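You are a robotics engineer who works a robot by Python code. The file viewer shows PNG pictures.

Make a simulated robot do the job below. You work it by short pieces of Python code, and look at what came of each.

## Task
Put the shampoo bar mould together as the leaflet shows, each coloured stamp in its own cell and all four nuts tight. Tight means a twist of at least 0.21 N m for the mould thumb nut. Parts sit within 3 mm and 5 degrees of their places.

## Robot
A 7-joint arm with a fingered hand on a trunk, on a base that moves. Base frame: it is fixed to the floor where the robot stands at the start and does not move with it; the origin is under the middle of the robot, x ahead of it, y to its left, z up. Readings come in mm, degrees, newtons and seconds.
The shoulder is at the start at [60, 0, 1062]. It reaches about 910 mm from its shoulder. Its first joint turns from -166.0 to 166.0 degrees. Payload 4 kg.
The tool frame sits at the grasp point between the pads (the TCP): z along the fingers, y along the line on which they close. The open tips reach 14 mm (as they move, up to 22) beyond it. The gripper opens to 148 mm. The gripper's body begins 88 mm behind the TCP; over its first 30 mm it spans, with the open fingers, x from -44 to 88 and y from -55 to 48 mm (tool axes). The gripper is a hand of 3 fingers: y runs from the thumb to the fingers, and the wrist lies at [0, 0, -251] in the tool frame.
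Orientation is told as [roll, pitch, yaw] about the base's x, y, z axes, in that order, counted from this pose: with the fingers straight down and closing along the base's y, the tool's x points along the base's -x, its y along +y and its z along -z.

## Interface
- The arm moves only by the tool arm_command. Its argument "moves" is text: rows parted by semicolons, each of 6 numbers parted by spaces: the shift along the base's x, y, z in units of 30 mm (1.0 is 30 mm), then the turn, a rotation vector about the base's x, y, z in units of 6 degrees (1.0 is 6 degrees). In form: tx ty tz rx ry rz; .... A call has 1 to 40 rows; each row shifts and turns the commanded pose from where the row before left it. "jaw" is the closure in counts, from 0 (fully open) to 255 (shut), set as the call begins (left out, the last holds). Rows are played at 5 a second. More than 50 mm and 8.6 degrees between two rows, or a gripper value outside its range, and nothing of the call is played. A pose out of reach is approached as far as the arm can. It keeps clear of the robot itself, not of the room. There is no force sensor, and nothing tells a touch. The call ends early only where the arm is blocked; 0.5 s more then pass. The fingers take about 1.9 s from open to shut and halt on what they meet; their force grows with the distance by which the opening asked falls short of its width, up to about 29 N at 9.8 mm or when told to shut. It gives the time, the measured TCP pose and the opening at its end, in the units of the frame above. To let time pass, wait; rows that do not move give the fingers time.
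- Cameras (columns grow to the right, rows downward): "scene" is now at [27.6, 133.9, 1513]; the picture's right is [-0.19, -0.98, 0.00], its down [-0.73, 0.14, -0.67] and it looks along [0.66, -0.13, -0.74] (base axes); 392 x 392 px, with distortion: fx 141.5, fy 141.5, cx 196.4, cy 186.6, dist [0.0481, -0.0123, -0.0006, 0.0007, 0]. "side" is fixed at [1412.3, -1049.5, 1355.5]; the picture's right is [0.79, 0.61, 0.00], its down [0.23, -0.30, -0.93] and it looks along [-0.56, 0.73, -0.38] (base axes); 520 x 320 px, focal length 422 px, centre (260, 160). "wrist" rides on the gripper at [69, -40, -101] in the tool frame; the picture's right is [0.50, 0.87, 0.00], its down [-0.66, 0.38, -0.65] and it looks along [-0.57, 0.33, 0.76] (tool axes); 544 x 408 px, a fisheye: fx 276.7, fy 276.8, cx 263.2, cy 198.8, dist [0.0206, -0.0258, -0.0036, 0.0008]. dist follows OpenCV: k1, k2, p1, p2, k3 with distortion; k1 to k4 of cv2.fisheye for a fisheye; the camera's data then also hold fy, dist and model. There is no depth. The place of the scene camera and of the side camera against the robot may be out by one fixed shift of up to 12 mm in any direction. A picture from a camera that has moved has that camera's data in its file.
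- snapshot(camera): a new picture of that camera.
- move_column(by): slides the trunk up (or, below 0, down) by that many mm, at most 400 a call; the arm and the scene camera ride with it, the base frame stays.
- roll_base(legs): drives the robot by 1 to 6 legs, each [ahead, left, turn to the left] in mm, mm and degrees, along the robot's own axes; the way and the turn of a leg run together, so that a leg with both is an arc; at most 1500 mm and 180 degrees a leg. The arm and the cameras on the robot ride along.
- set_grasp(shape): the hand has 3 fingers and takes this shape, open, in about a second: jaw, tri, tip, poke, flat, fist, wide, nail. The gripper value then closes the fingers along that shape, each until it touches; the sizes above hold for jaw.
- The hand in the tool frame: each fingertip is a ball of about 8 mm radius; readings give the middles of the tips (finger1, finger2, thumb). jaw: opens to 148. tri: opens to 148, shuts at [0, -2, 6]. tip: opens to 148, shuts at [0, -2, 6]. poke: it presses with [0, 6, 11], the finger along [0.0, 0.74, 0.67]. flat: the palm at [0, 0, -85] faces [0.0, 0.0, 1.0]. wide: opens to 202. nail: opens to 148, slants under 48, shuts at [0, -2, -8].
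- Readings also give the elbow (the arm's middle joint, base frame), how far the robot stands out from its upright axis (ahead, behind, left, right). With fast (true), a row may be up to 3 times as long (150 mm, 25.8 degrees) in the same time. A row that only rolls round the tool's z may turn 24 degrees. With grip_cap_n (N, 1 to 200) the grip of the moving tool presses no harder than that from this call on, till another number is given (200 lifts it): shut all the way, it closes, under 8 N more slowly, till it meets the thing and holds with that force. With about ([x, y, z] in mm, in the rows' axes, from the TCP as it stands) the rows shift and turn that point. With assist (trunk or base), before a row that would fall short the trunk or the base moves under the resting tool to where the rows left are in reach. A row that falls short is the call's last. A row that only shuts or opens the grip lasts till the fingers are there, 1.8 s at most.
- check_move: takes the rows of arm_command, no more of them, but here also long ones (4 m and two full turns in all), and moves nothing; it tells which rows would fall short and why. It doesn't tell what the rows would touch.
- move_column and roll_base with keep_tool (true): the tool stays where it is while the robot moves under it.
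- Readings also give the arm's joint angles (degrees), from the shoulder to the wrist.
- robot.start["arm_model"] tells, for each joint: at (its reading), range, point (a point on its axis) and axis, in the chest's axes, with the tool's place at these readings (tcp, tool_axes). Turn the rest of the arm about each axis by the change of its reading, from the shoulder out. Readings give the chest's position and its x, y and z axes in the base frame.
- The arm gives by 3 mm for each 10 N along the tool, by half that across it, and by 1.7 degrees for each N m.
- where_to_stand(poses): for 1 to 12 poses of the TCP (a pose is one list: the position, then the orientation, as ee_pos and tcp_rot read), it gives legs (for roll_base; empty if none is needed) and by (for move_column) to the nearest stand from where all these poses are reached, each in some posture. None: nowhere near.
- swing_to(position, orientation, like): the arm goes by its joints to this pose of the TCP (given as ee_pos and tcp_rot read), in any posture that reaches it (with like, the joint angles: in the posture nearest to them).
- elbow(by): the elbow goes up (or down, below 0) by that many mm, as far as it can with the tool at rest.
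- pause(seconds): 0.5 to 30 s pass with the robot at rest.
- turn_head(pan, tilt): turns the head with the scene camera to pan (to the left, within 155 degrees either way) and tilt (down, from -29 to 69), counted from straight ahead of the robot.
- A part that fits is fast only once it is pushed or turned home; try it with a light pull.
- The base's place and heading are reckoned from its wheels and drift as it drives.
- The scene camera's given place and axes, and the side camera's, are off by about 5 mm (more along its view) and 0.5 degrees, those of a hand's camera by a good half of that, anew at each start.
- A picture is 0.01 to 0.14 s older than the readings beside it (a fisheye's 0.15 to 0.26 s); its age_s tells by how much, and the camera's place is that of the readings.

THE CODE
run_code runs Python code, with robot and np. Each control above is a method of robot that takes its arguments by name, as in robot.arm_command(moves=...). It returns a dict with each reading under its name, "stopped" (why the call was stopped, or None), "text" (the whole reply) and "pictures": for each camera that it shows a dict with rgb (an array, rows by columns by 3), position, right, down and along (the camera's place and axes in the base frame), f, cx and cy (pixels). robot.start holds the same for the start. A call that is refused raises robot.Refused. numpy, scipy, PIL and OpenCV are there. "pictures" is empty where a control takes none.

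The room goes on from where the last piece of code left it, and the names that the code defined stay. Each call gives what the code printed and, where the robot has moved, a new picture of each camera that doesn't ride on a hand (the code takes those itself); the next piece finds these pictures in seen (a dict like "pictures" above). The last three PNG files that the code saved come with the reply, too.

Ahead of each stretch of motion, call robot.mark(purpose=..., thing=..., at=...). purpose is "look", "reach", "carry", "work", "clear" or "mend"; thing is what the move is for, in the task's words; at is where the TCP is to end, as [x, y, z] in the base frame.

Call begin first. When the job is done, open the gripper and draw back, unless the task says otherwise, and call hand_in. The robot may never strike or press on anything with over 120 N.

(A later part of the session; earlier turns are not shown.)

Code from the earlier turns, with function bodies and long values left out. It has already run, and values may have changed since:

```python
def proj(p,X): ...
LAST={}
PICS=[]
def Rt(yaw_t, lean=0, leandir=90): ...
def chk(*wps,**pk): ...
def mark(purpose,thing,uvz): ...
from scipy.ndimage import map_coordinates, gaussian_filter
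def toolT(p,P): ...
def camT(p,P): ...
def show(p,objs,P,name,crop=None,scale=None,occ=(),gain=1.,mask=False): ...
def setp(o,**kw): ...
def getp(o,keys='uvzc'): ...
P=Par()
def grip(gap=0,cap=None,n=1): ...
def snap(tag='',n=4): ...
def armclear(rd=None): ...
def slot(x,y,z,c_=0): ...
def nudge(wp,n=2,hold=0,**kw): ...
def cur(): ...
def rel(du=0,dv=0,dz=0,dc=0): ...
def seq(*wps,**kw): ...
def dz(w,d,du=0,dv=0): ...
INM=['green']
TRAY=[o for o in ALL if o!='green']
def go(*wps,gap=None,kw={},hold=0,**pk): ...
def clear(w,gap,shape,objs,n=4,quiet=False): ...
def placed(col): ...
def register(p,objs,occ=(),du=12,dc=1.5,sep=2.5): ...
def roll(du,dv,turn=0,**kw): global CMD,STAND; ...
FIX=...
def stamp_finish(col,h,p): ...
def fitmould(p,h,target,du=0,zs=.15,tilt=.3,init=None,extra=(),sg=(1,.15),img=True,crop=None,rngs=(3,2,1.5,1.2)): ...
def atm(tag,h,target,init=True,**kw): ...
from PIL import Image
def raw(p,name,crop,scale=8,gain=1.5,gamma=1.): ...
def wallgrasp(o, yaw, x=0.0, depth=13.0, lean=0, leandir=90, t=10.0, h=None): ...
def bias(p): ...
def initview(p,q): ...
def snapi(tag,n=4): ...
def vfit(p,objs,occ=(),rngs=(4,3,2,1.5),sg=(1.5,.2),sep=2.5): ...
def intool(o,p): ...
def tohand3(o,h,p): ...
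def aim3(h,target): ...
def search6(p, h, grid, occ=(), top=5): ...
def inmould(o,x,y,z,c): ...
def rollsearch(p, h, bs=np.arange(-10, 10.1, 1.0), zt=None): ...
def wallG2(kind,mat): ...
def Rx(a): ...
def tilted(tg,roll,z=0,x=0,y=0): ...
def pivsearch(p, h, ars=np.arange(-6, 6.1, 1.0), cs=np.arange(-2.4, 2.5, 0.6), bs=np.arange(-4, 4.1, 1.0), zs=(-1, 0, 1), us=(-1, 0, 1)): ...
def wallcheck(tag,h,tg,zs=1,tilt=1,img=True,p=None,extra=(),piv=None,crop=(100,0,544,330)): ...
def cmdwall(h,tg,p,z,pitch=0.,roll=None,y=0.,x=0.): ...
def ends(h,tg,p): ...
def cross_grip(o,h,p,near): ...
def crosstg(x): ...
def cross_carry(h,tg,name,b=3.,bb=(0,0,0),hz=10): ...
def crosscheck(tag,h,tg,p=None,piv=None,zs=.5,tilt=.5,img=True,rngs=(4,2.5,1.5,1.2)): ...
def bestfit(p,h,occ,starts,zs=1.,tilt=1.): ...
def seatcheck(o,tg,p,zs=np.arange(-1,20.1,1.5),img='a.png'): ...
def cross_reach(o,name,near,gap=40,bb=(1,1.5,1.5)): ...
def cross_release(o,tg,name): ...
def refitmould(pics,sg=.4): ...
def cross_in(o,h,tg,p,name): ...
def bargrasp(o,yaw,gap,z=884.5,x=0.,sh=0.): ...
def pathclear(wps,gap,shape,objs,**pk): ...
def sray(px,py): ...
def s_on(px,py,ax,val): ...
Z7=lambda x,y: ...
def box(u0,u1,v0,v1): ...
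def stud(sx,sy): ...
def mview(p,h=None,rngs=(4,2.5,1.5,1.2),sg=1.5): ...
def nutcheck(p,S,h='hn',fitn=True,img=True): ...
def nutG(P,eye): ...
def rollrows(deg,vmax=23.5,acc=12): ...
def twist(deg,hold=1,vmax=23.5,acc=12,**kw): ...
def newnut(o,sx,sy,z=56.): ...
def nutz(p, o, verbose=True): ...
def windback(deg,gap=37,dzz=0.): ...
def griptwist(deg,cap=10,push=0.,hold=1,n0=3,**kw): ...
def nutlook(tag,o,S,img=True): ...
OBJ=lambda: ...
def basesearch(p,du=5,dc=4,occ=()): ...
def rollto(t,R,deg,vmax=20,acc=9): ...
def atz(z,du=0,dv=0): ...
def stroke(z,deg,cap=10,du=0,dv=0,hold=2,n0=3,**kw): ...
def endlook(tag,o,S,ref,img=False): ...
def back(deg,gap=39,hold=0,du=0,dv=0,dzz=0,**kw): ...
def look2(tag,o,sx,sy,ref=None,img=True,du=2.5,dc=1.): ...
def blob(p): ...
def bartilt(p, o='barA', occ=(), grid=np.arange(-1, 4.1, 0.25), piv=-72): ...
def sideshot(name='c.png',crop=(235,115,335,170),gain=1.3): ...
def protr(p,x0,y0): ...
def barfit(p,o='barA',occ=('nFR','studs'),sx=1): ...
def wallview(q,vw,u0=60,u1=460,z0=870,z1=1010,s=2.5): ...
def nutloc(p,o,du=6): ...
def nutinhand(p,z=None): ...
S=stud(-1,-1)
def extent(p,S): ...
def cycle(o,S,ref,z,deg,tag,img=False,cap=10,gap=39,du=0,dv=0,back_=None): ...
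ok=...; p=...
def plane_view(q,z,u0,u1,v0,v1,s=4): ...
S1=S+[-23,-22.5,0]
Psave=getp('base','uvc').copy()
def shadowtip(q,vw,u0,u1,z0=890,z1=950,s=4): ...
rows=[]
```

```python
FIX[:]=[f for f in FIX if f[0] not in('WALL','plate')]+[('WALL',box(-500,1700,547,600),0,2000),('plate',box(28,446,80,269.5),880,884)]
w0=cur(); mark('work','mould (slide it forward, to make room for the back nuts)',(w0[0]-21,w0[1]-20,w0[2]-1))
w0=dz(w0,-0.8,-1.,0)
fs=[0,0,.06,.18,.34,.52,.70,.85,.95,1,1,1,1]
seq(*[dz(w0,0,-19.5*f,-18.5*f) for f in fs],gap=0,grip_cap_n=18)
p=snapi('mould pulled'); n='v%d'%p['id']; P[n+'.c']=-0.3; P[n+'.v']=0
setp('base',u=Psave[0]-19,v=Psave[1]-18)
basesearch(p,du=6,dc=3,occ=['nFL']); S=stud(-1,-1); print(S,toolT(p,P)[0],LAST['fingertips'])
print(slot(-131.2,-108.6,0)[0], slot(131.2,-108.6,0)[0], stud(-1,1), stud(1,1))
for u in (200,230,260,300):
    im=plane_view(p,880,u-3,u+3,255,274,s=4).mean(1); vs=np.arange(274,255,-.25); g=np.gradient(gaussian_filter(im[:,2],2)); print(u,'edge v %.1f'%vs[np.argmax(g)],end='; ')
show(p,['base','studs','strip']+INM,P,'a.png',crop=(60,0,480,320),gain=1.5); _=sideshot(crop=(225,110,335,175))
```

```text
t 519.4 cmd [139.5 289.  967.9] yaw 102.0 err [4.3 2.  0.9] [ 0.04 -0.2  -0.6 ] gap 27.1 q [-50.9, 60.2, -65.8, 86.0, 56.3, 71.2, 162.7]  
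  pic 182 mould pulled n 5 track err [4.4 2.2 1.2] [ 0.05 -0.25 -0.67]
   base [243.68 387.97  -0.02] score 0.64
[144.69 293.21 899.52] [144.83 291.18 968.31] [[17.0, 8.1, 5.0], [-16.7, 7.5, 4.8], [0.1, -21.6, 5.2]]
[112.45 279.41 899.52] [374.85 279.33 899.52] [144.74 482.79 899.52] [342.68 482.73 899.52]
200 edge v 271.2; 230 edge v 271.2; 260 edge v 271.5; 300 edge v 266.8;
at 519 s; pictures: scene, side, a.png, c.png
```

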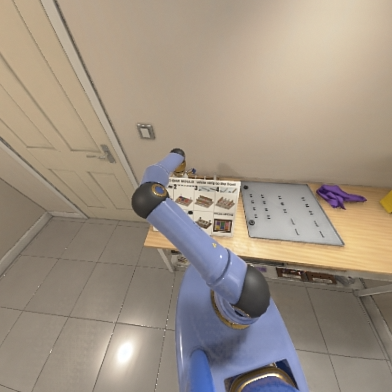

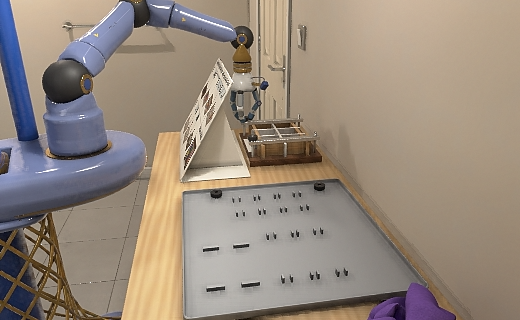

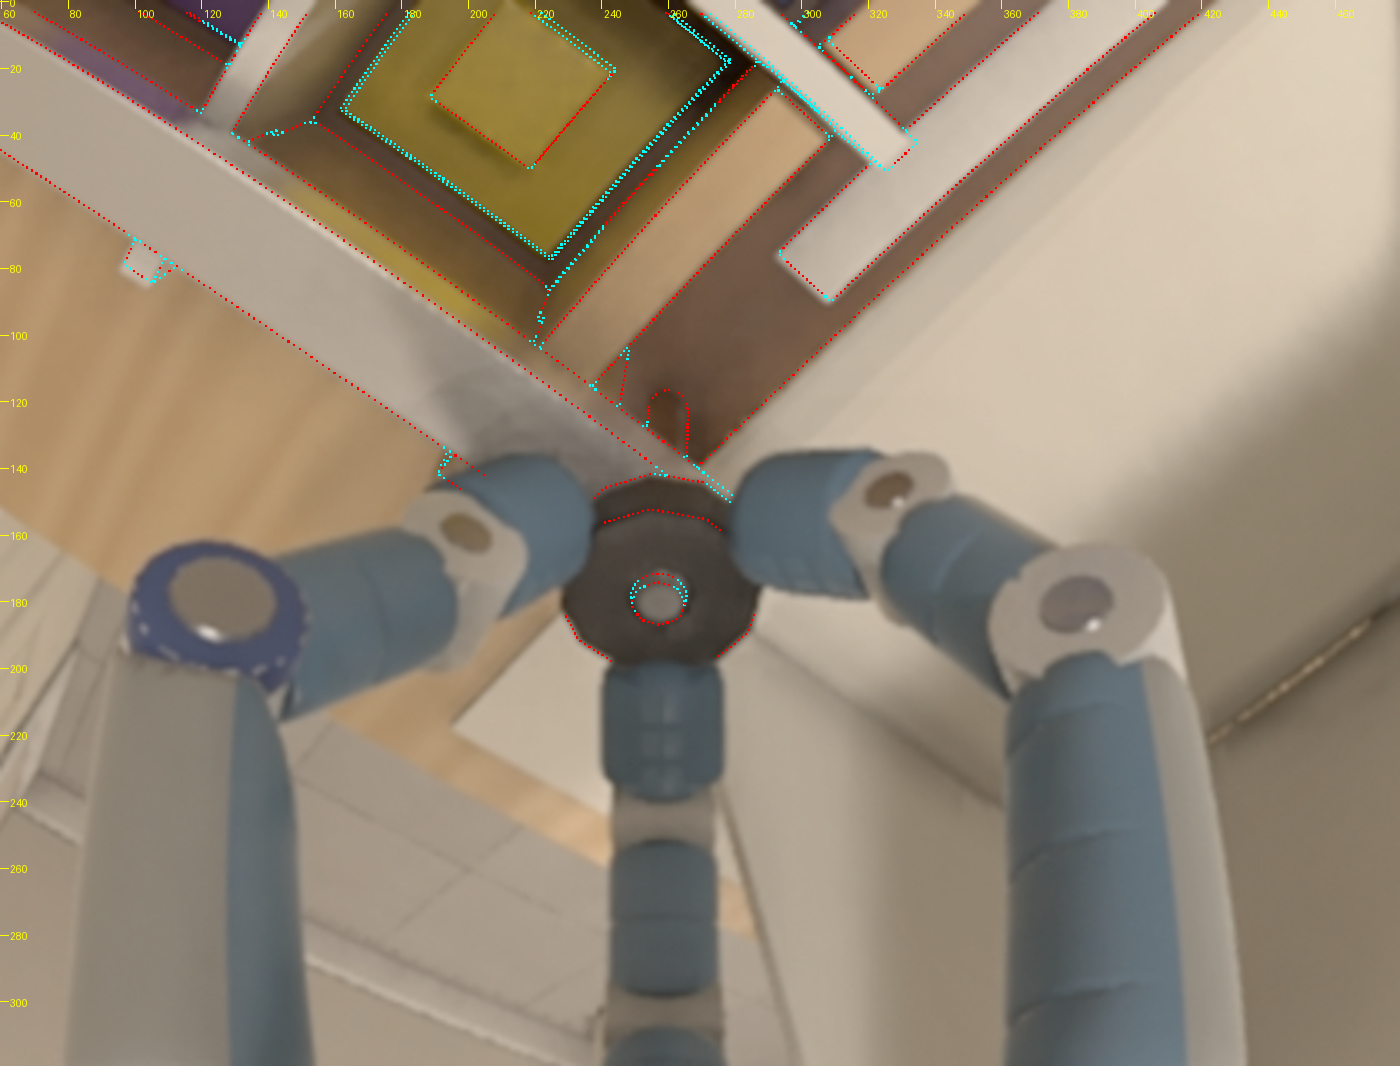

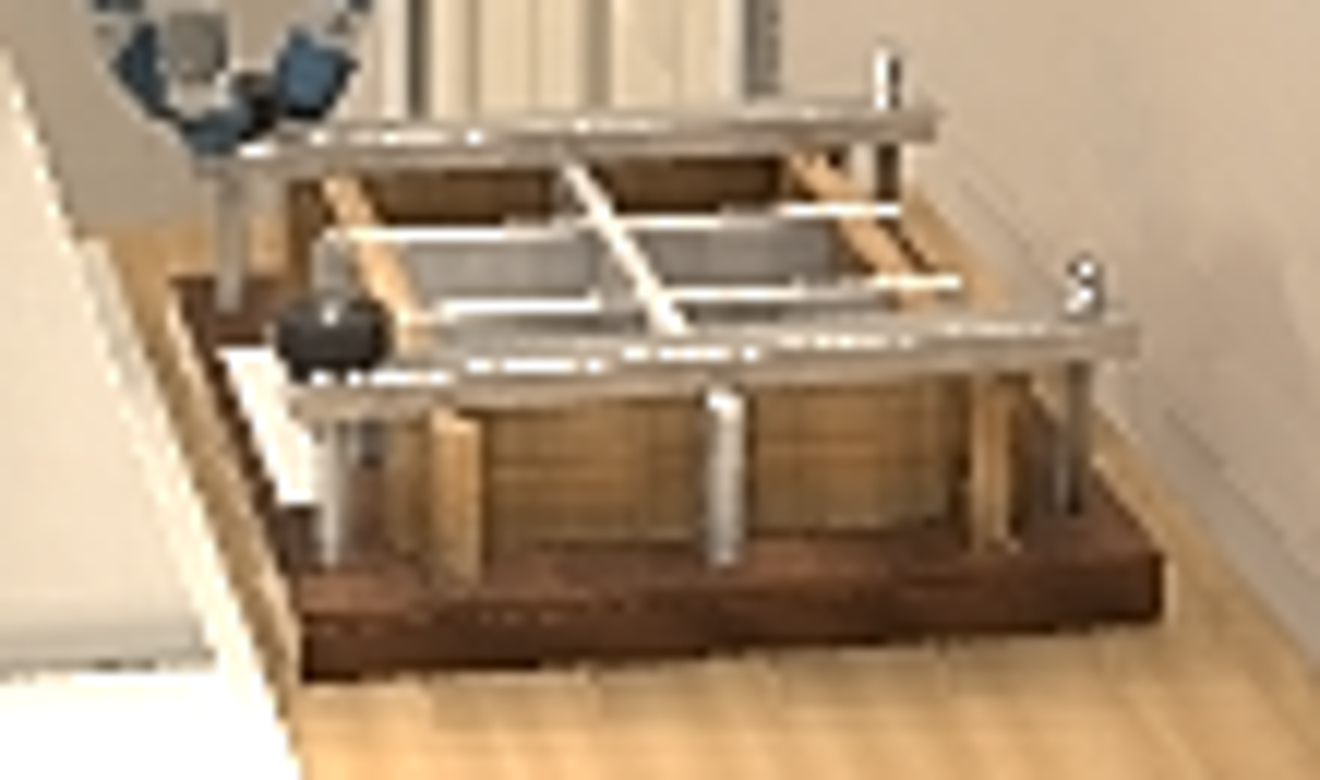

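```python
w0=cur()
seq(*[dz(w0,0,-6.0*f,-6.6*f) for f in (.25,.6,.88,1,1,1,1)])
p=snapi('mould pulled 2')
setp('base',u=P['base.u']-6,v=P['base.v']-6.5)
basesearch(p,du=4,dc=2,occ=['nFL']); S=stud(-1,-1); print(S,toolT(p,P)[0],LAST['fingertips'])
print(slot(-131.2,-108.6,0)[0], slot(131.2,-108.6,0)[0], stud(-1,1), stud(1,1))
show(p,['base','studs','strip']+INM,P,'a.png',crop=(60,0,480,320),gain=1.5); _=sideshot(crop=(225,110,335,175))
```

```text
t 520.9 cmd [133.5 282.4 967.9] yaw 102.0 err [3.3 1.9 0.8] [ 0.02 -0.1  -0.6 ] gap 26.9 q [-52.2, 59.9, -65.8, 86.7, 56.3, 70.9, 163.4]  
  pic 183 mould pulled 2 n 5 track err [3.7 1.6 1. ] [ 0.02 -0.19 -0.68]
   base [237.36 381.04   0.02] score 0.63
[138.42 286.21 899.52] [138.11 283.96 968.61] [[18.1, 8.5, 5.8], [-15.8, 8.0, 5.7], [0.1, -21.6, 5.2]]
[106.19 272.39 899.52] [368.59 272.48 899.52] [138.36 475.79 899.52] [336.3  475.86 899.52]
at 521 s; pictures: scene, side, a.png, c.png
```

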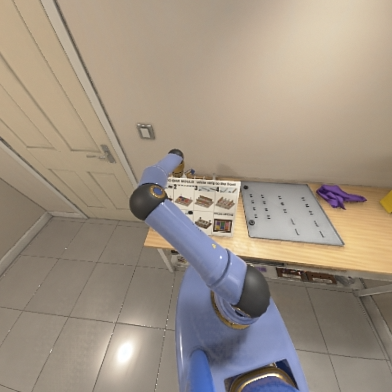

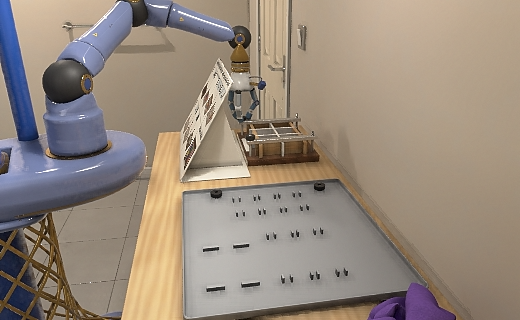

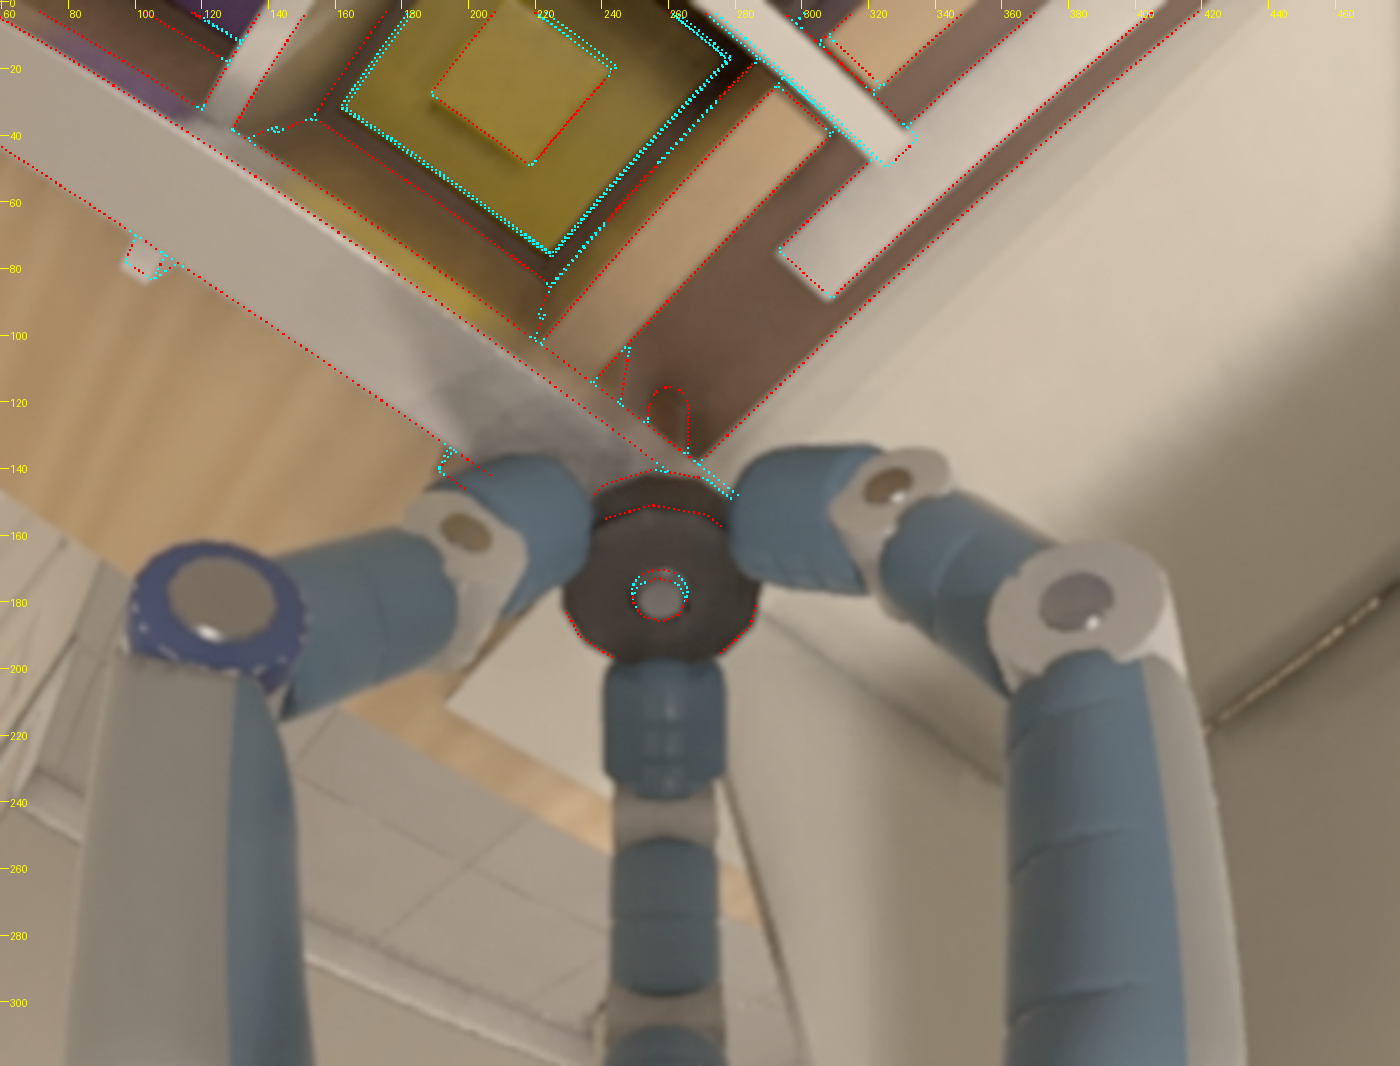

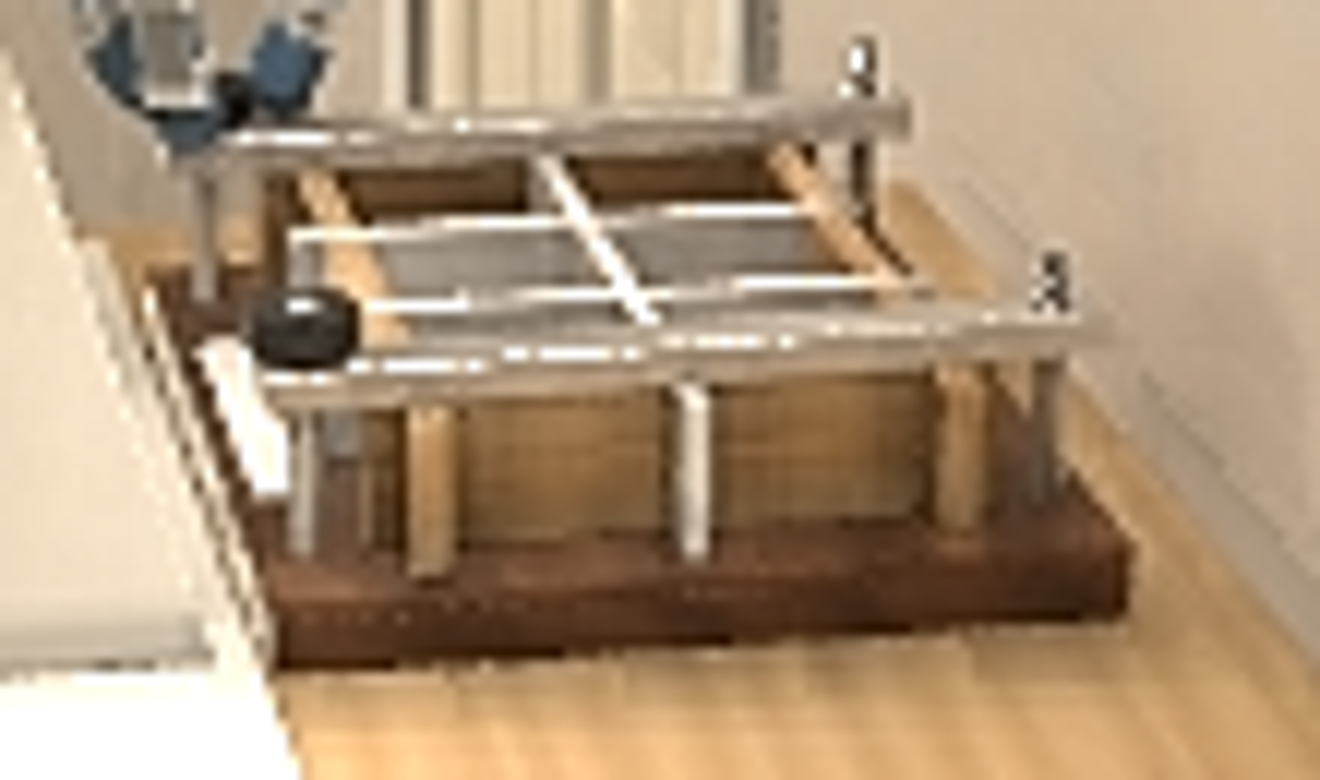

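```python
mark('clear','thumb nut 2 (front left)',(145,300,995))
w0=cur(); w1=dz(w0,0.5,2.5,3.2)
seq(dz(w0,0,1.5,2),w1,w1,gap=39)
wN=(P['nut2.u']-1.2,P['nut2.v']+0.8,922.,Rt(-120))
wps=[dz(w1,24,1,3),(230,335,1000,-232),(440,410,998,-165),(540,432,950,-127),wN]
print(chk(*wps,vmax=42,wmax=8.4)[:60]); pathclear(wps,40,'jaw',TRAY+['barA','barB','nFR','nFL'],vmax=42,wmax=8.4)
for yw in (-135,-120,-105): clear((P['nut2.u'],P['nut2.v'],899,Rt(yw)),40,'jaw',['nut2'],n=2)
mark('reach','thumb nut 3 (back right)',(wN[0],wN[1],898.5))
go(*wps,gap=40,vmax=42,wmax=8.4,vend=8,hold=3)
p=snap('over nut2'); nutloc(p,'nut2')
show(p,TRAY,P,'a.png',crop=(100,20,440,300),gain=1.4)
```

```text
t 522.0 cmd [136.  285.6 968.4] yaw 102.0 err [-0.2 -1.4  0.4] [-0.18 -0.14 -0.3 ] gap 41.7 q [-51.8, 59.9, -65.4, 86.2, 56.2, 71.1, 163.1]  
every row is in reach
fingertips at the last pose, as now be
21 rows; path clear [(4.7, 'nFL', 'f0.2', [136.0, 287.0, 976.0]), (12.1, 'barB', 'f2.2', [136.0, 287.0, 976.0]), (14.3, 'rib', 'f1.1', [136.0, 287.0, 976.0]), (15.3, 'nut2', 'f1.2', [552.0, 435.0, 922.0]), (18.2, 'rim', 'f0.2', [552.0, 435.0, 922.0])]
   clear [(0.9, 'rim', 'f2.2'), (4.8, 'nut2', 'f2.2')]
   clear [(4.2, 'nut2', 'f2.2'), (5.3, 'rim', 'f0.2')]
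   clear [(-0.9, 'rim', 'f0.2'), (4.8, 'nut2', 'f2.2')]
t 527.0 cmd [551.8 434.7 922. ] yaw -120.0 err [ 2.7 -1.2  1. ] [-0.17  0.1  -0.2 ] gap 39.7 q [14.6, 66.2, -38.2, 54.7, 37.2, 69.3, -0.4]  
  pic 184 over nut2 n 5 track err [ 2.4 -1.6  0.5] [-0.08  0.08 -0.12]
search nut2 0.59 [ 2. -1.] 0
   nut2 [[554.7, 432.7, 2.1], [554.7, 432.7, 5.7], [554.7, 432.6, 23.0]] tcp [554.2 433.  922.5] bias [ 2.4 -1.6  0.5]
at 527 s; pictures: scene, side, a.png
```

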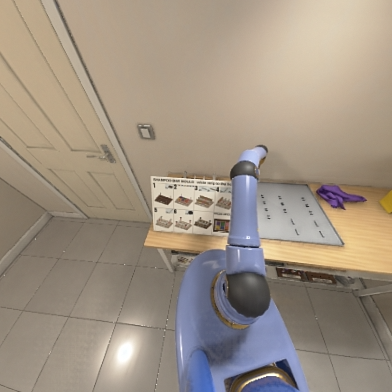

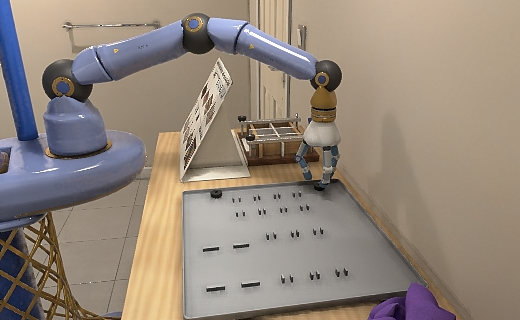

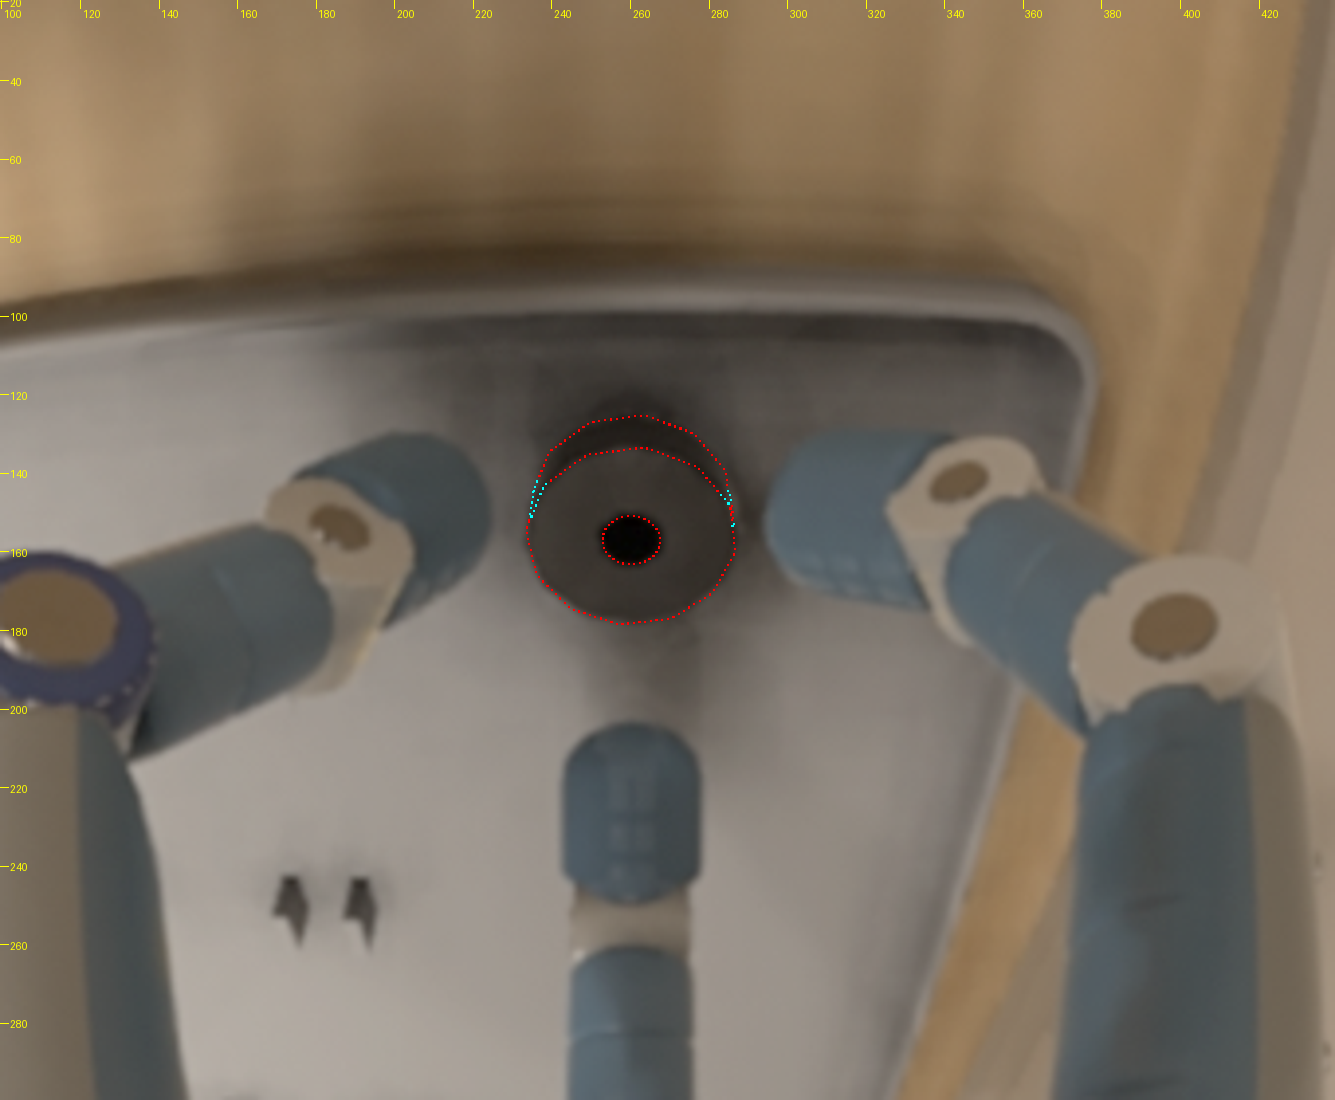

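```python
w=(554.7-2.1,432.7+1.3,898.4,Rt(-120))
seq(dz(w,16),dz(w,8),dz(w,2.5),w,w)
grip(0,10,n=3)
p=snap('nut2 gripped'); nutinhand(p); TRAY.remove('nut2')
show(p,['hn'],P,'b.png',crop=(160,100,360,260),gain=2.)
f=np.array(LAST['fingertips']); r_=np.linalg.norm(f[:,:2],axis=1)
S=stud(1,1); zh=972.-P['hn.z']-0.6
wh=(S[0]-1.0,S[1]+0.8,zh,Rt(5))
wps=[dz(cur(),30),(520,440,975,-85),(420,460,1001,-35),(wh[0]+14,wh[1]-3,zh+9,0),wh]
print(chk(*wps,vmax=36,wmax=8.4,acc=9)[:60]); pathclear(wps,28,'jaw',['barA','nFR'],vmax=36,wmax=8.4,acc=9)
if r_.max()-r_.min()<3 and 18<r_.mean()<22:
    mark('carry','thumb nut 3 (back right)',(wh[0],wh[1],972))
    go(*wps,vmax=36,wmax=8.4,acc=9,vend=6,hold=3); armclear()
    p=snap('nut over BR stud'); n='v%d'%p['id']; setp(n,u=1.,v=-0.3,z=0.3,a=0,b=0.,c=0.1)
    basesearch(p,du=3,dc=1,occ=['hn']); S=stud(1,1)
    d=nutcheck(p,S,img=False)
    show(p,['base','studs','strip','hn']+INM,P,'a.png',crop=(40,0,480,320),gain=1.5)
```

```text
t 528.1 cmd [552.6 434.  898.4] yaw -120.0 err [ 0.5 -1.9  1.2] [-0.17  0.1  -0.2 ] gap 39.6 q [14.9, 68.2, -37.3, 54.8, 37.6, 67.2, -0.6]  
t 529.4 cmd [552.6 434.  898.4] yaw -120.0 err [ 0.5 -1.9  0.9] [-0.17  0.1  -0.2 ] gap 24.6 q [14.9, 68.1, -37.3, 54.9, 37.6, 67.1, -0.6]  
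   tips [[16.8, 10.1, 5.9], [-18.7, 9.8, 5.6], [-0.4, -20.1, 5.7]]
  pic 185 nut2 gripped n 5 track err [ 1.4 -1.   1. ] [-0.07  0.04 -0.12]
search hn 0.6 [ 0.5 -0.5] 0
med res ['185:0.45(61)']
 hn: u=0.01(0.12) v=0.75(0.10) c=-14.72(1.90)
   z -17.22
every row is in reach
fingertips at the last pose, as now be
20 rows; path clear [(10.0, 'rim', 'f0.2', [553.0, 434.0, 904.0]), (18.0, 'WALL', 'f1.0', [335.0, 477.0, 989.0]), (23.6, 'barA', 'f0.2', [335.0, 477.0, 989.0]), (123.5, 'leaftop', 'cam', [440.0, 456.0, 996.0]), (133.6, 'leaf', 'cam', [440.0, 456.0, 996.0])]
t 534.3 cmd [335.3 476.7 988.6] yaw 5.0 err [1.6 1.6 1.8] [-0.11  0.09 -0.2 ] gap 26.8 q [6.4, 67.5, -16.8, 31.0, 15.6, 82.8, -93.0]  
   elbow [ 357.  154. 1247.] axis distance to leaflet top: upper 124 fore 98 hand 250
  pic 186 nut over BR stud n 5 track err [1.6 1.4 1. ] [-0.11  0.01 -0.24]
   base [236.29 381.06   0.28] score 0.61
med res ['186:0.24(1093)']
 v186: u=0.98(0.06) v=-0.28(0.08) z=-0.89(0.16) a=-0.04(0.05) b=0.18(0.04) c=0.11(0.03)
med res ['186:0.31(54)']
 hn: u=-0.67(0.10) v=1.57(0.09) c=-18.74(1.82)
   tcp-stud [3.05 1.43] tcp z 988.74 nut-stud [2.19 2.9 ] nut bottom 971.52 tilt [0.18 0.15] bias [2.53 1.11 0.12]
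at 534 s; pictures: scene, side, b.png, a.png
```

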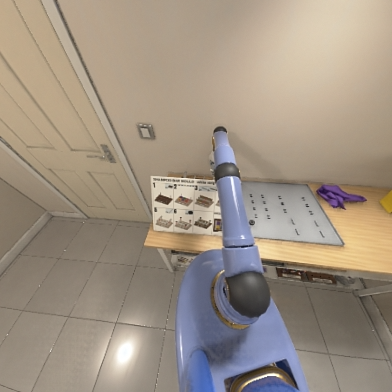

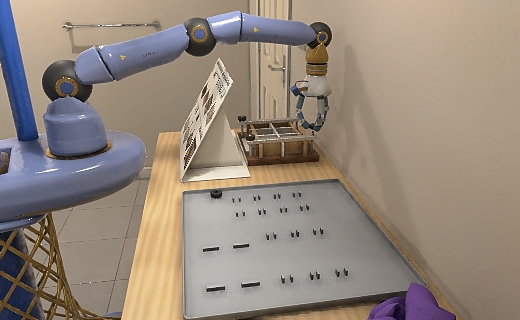

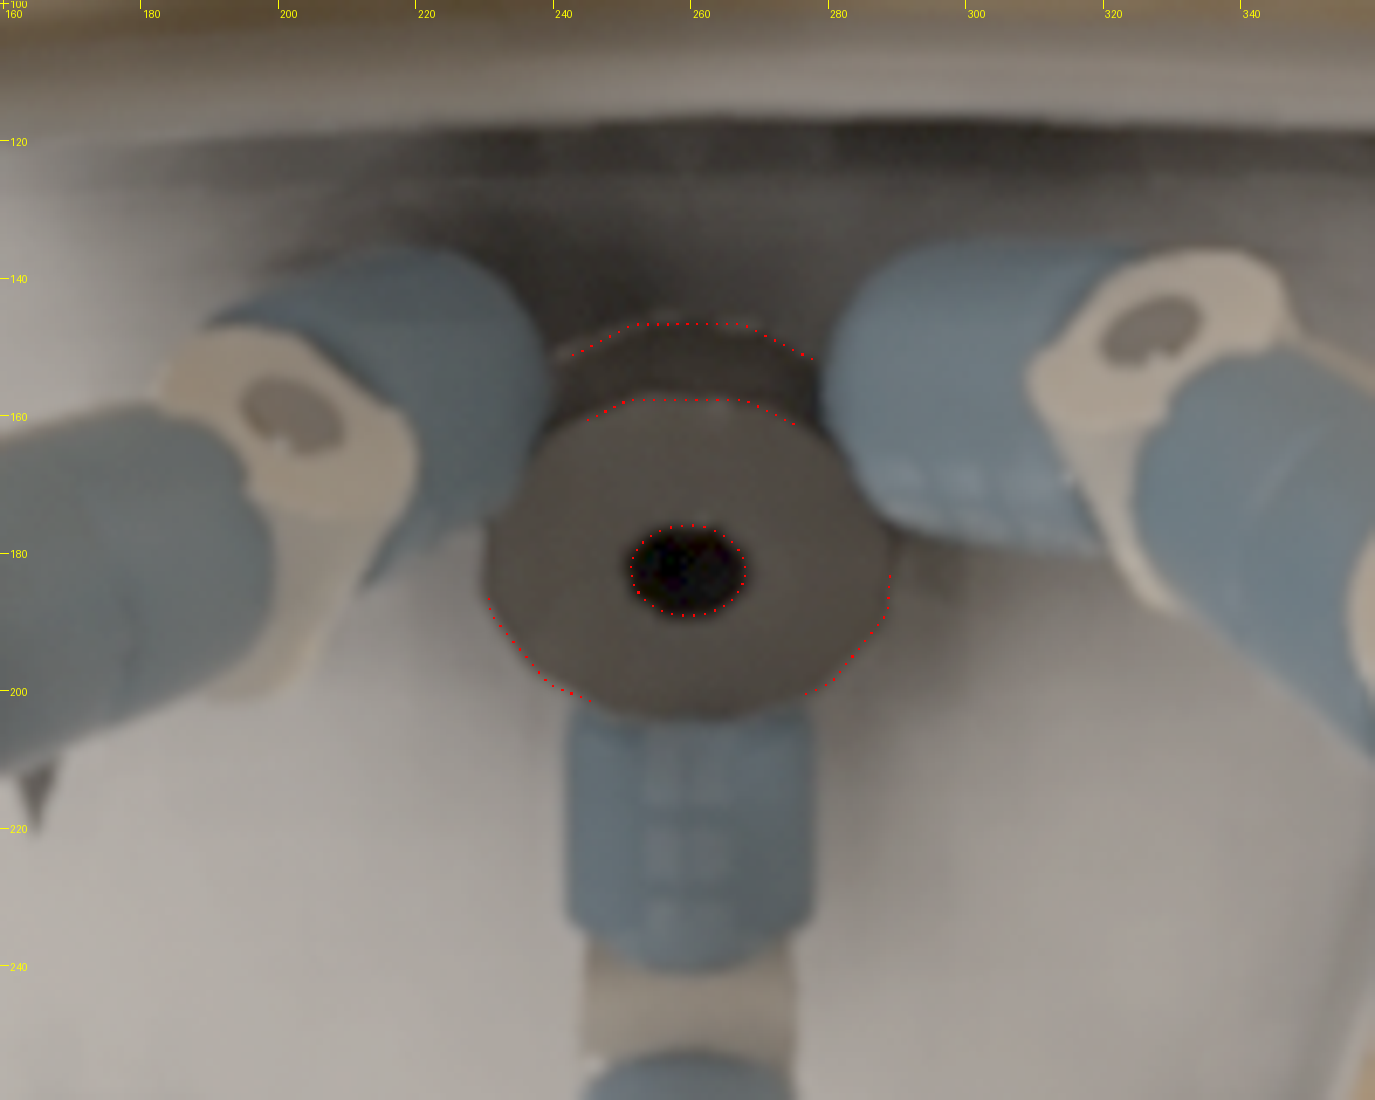

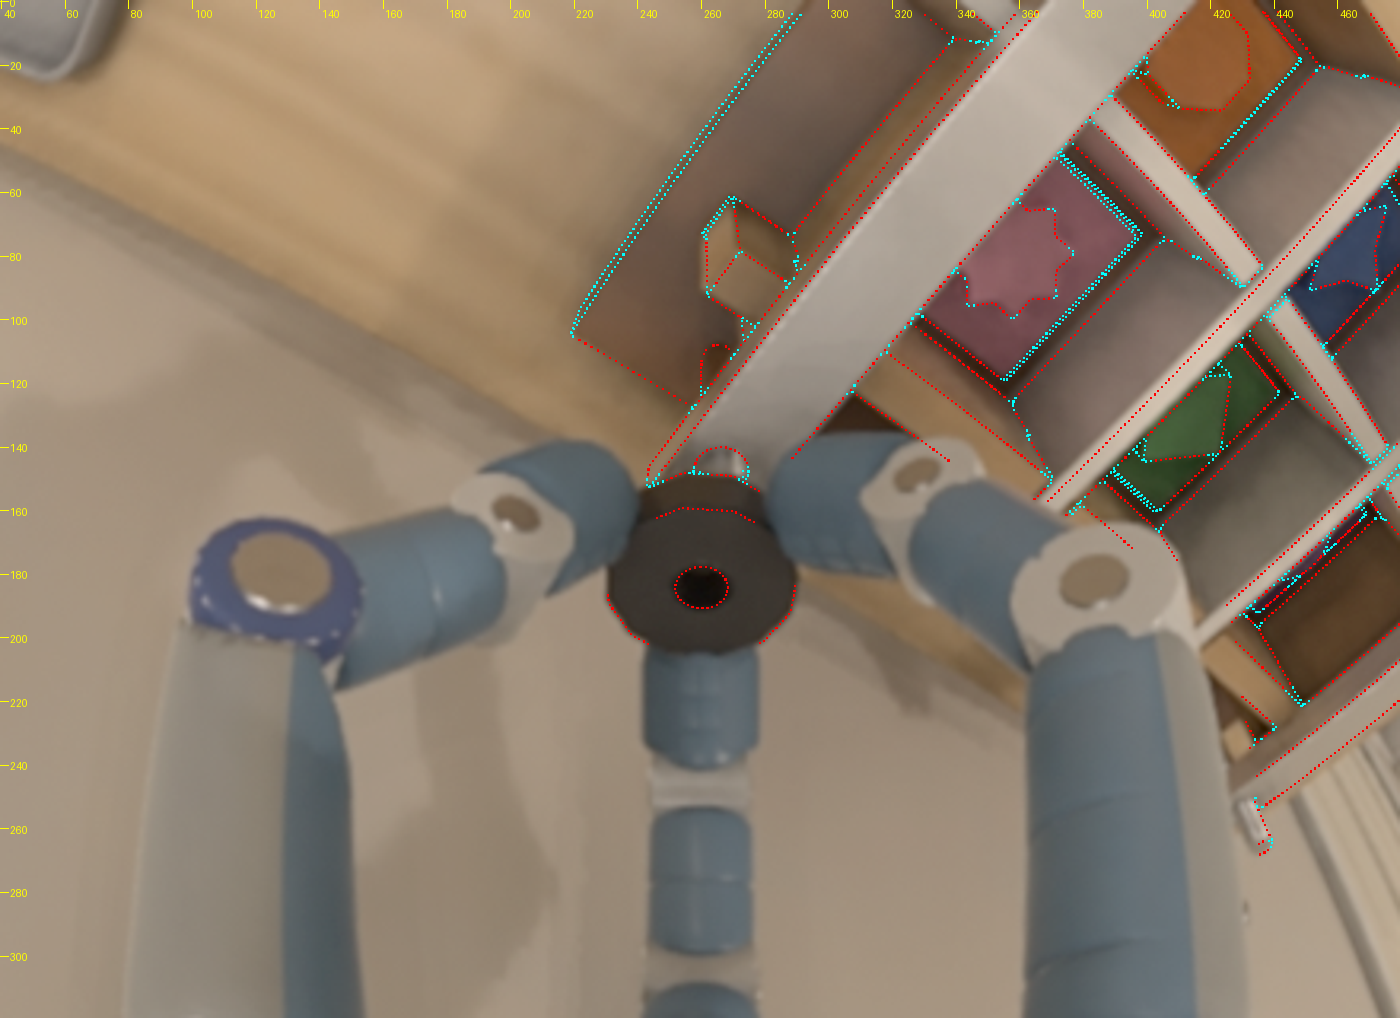

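```python
setp('hn',z=-16.0)
nudge(rel(-2.0,-1.5,-5.5),2,hold=3)
p=snapi('BR at tip'); d=nutcheck(p,S); print(LAST['fingertips'])
```

```text
t 535.5 cmd [333.3 475.2 983.1] yaw 5.0 err [-0.5 -0.1  0.3] [-0.11  0.09 -0.2 ] gap 26.8 q [5.8, 66.7, -16.8, 33.6, 15.5, 81.1, -93.1]  
  pic 187 BR at tip n 5 track err [0.6 0.3 0.7] [-0.1   0.   -0.22]
med res ['187:0.24(1043)']
 v187: u=1.42(0.06) v=0.24(0.07) z=-0.43(0.16) a=-0.06(0.05) b=0.17(0.04) c=0.04(0.03)
med res ['187:0.20(56)']
 hn: u=-0.36(0.09) v=0.90(0.08) c=-20.95(1.78)
   tcp-stud [ 0.56 -0.66] tcp z 983.37 nut-stud [0.08 0.16] nut bottom 967.37 tilt [0.17 0.16] bias [2.05 0.52 0.25]
[[17.6, 9.5, 5.0], [-17.9, 10.2, 5.7], [-0.2, -19.6, 4.9]]
at 536 s; pictures: scene, side, a.png
```

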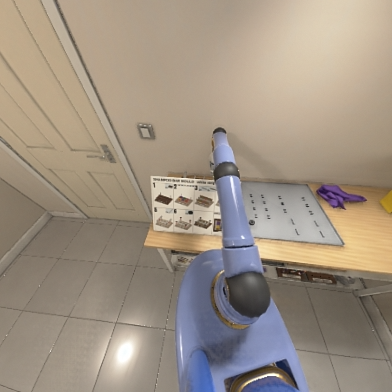

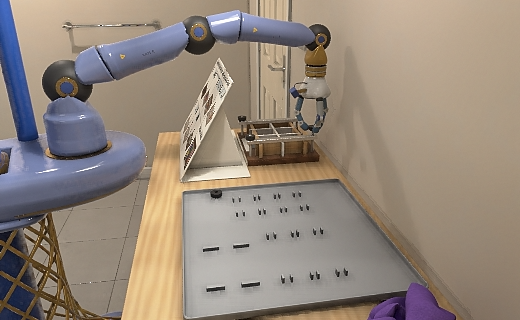

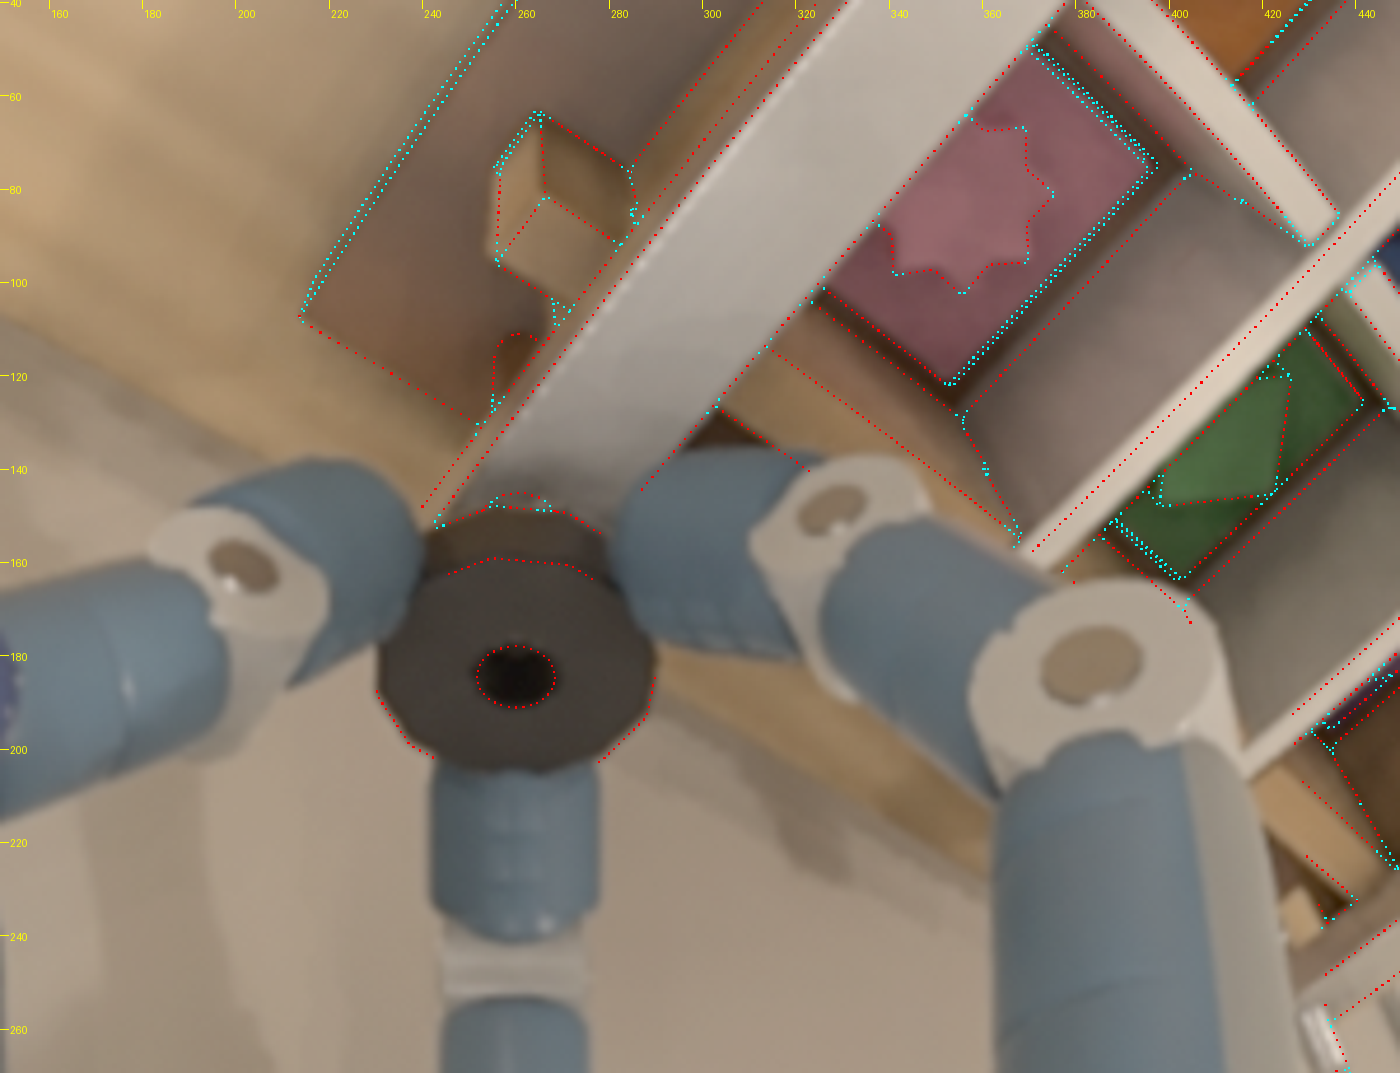

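```python
w=rel(-0.1,0.1,-2.5)
seq(w,dz(w,-2.5),dz(w,-4.5),dz(w,-4.5),dz(w,-4.5))
p=snapi('BR on stud'); d=nutcheck(p,S,img=False)
if bias(p)[2]<1.8 and np.linalg.norm(d[:2])<1.5:
    w=rel(-0.5*d[0],-0.5*d[1],-2.8)
    seq(w,dz(w,-2.4),dz(w,-4),dz(w,-4),dz(w,-4))
    p=snapi('BR at thread'); d=nutcheck(p,S); newnut('nBR',1,1,56); nutz(p,'nBR'); raw(p,'c.png',(215,140,305,220),8,2.2,1)
for yw in (70,60,30,-30,-90,-140,-150,-155): print(yw,clear((S[0],S[1],970,Rt(yw)),38,'jaw',[],quiet=True)[:1])
```

```text
t 536.6 cmd [333.2 475.3 976.1] yaw 5.0 err [1.3 0.5 0.1] [-0.21  0.08 -0.2 ] gap 26.8 q [5.8, 67.2, -16.6, 34.1, 15.5, 80.1, -93.2]  
  pic 188 BR on stud n 5 track err [1.  1.  0.1] [-0.17  0.01 -0.17]
med res ['188:0.27(947)']
 v188: u=0.72(0.06) v=0.18(0.07) z=-1.82(0.15) a=-0.14(0.05) b=0.16(0.04) c=0.05(0.03)
med res ['188:0.27(57)']
 hn: u=-0.35(0.09) v=0.89(0.08) c=-20.83(1.90)
   tcp-stud [0.15 0.06] tcp z 974.36 nut-stud [-0.31  0.82] nut bottom 958.36 tilt [0.17 0.31] bias [ 1.74  1.14 -1.75]
t 537.8 cmd [333.4 474.8 969.3] yaw 5.0 err [ 1.  -0.9  1.2] [-0.01  0.1  -0.2 ] gap 27.4 q [5.6, 66.7, -16.6, 36.0, 15.5, 78.6, -93.4]  
  pic 189 BR at thread n 5 track err [1.  0.2 1.7] [ 0.03 -0.01 -0.24]
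med res ['189:0.33(940)']
 v189: u=0.72(0.06) v=0.36(0.07) z=-1.41(0.16) a=-0.19(0.05) b=0.18(0.04) c=0.18(0.03)
med res ['189:0.16(53)']
 hn: u=-0.45(0.10) v=1.59(0.09) c=-20.71(1.80)
   tcp-stud [ 0.24 -0.93] tcp z 969.58 nut-stud [-0.39  0.57] nut bottom 953.57 tilt [0.17 0.17] bias [1.67 0.57 0.26]
   nBR pic 189: gap to bar 4.76  c 11.5  in-hand c 6.6  z in hand -15.05 score 0.61
70 [(9.9, 'WALL', 'f2.0')]
60 [(13.9, 'WALL', 'f2.0')]
30 [(23.7, 'WALL', 'body-95')]
-30 [(6.6, 'WALL', 'f1.0')]
-90 [(23.8, 'WALL', 'body-95')]
-140 [(7.4, 'WALL', 'f0.0')]
-150 [(6.6, 'WALL', 'f0.0')]
-155 [(2.0, 'WALL', 'cam')]
at 538 s; pictures: scene, side, a.png, c.png
```

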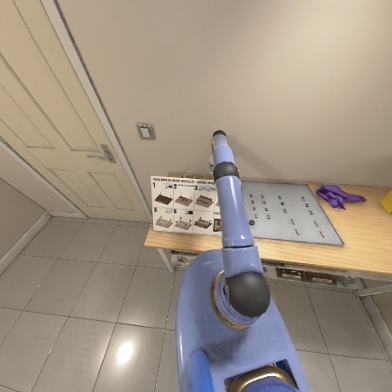

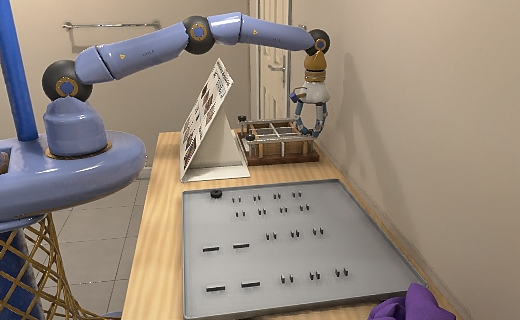

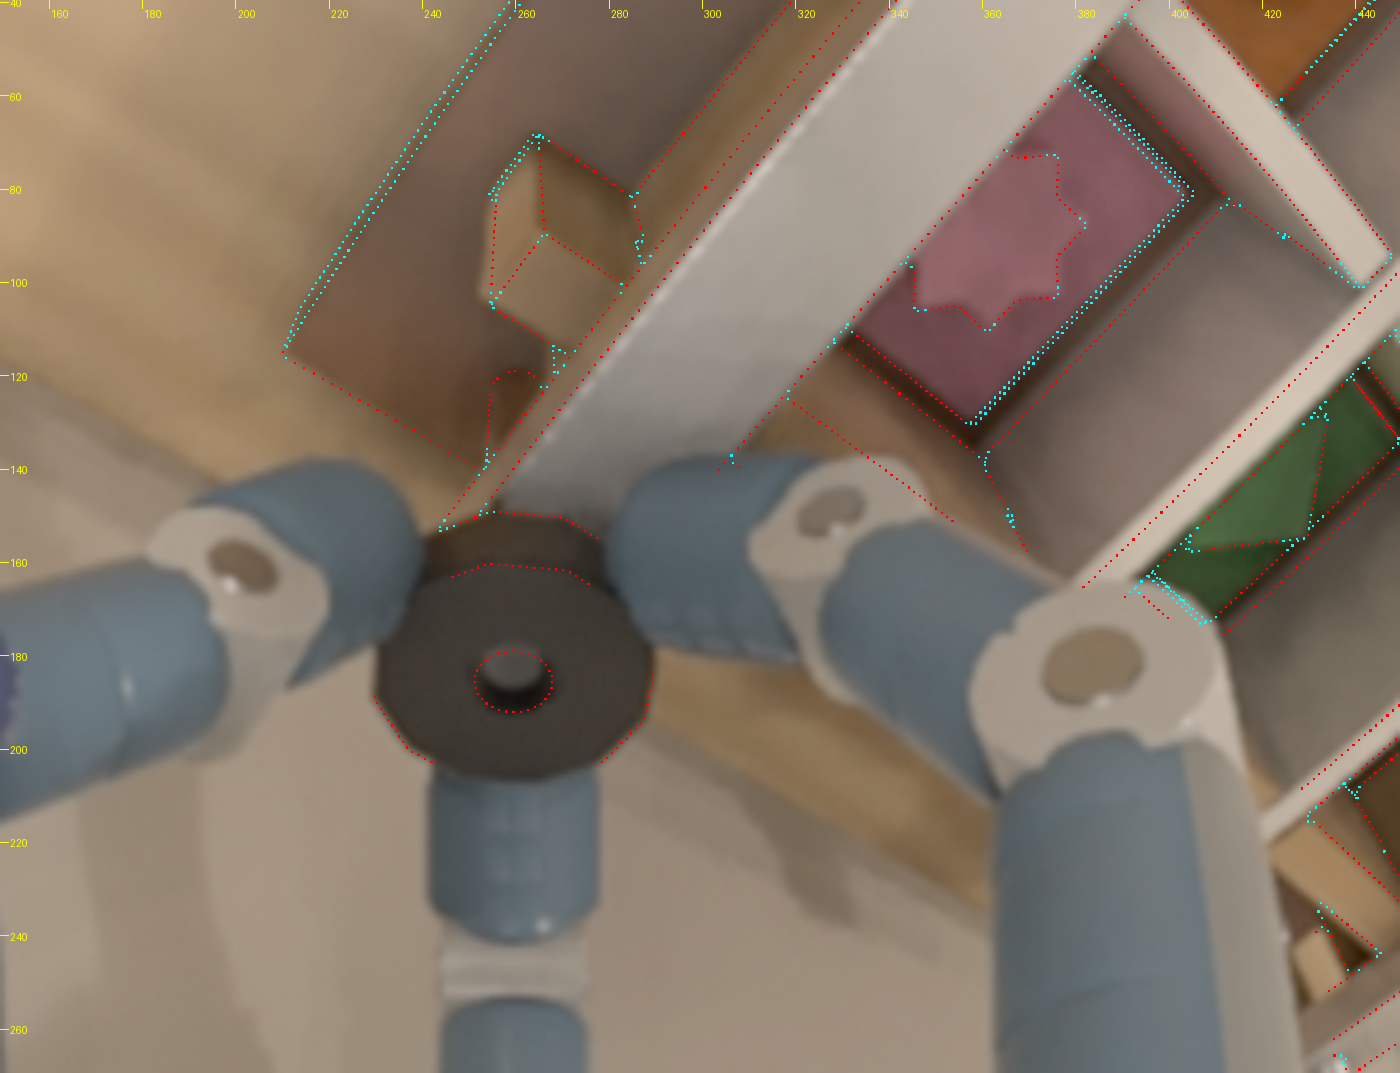

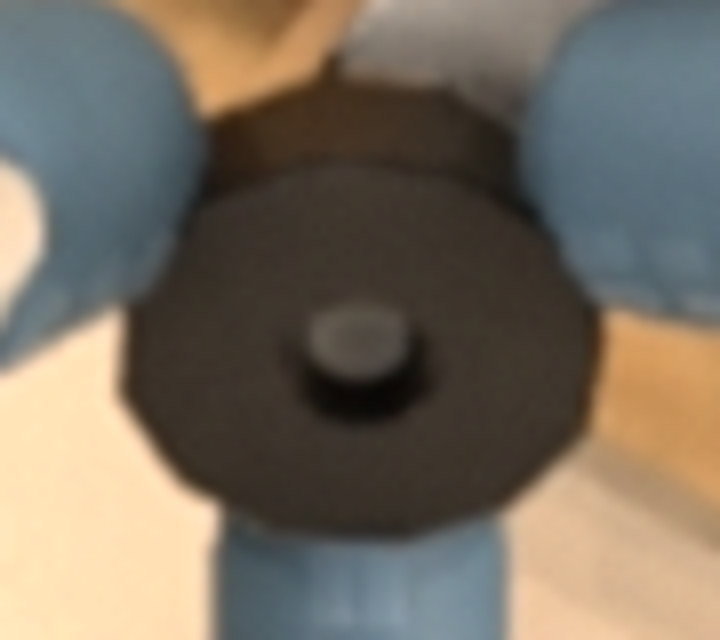

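```python
import inspect
print(cur())
print(INM,TRAY)
```

```text
(np.float64(333.3543678742118), np.float64(474.8459952939769), np.float64(969.3173701108217), array([[-0.61, -0.79,  0.  ],
       [-0.79,  0.61,  0.  ],
       [ 0.  ,  0.  , -1.  ]]))
['green', 'orange', 'blue', 'yellow', 'purple', 'pink', 'lA', 'lW', 'lB', 'c4', 'c3', 'c2', 'c1', 'barB', 'barA', 'nFR', 'nFL'] ['nut1']
at 538 s; pictures: none, as the robot has not moved
```

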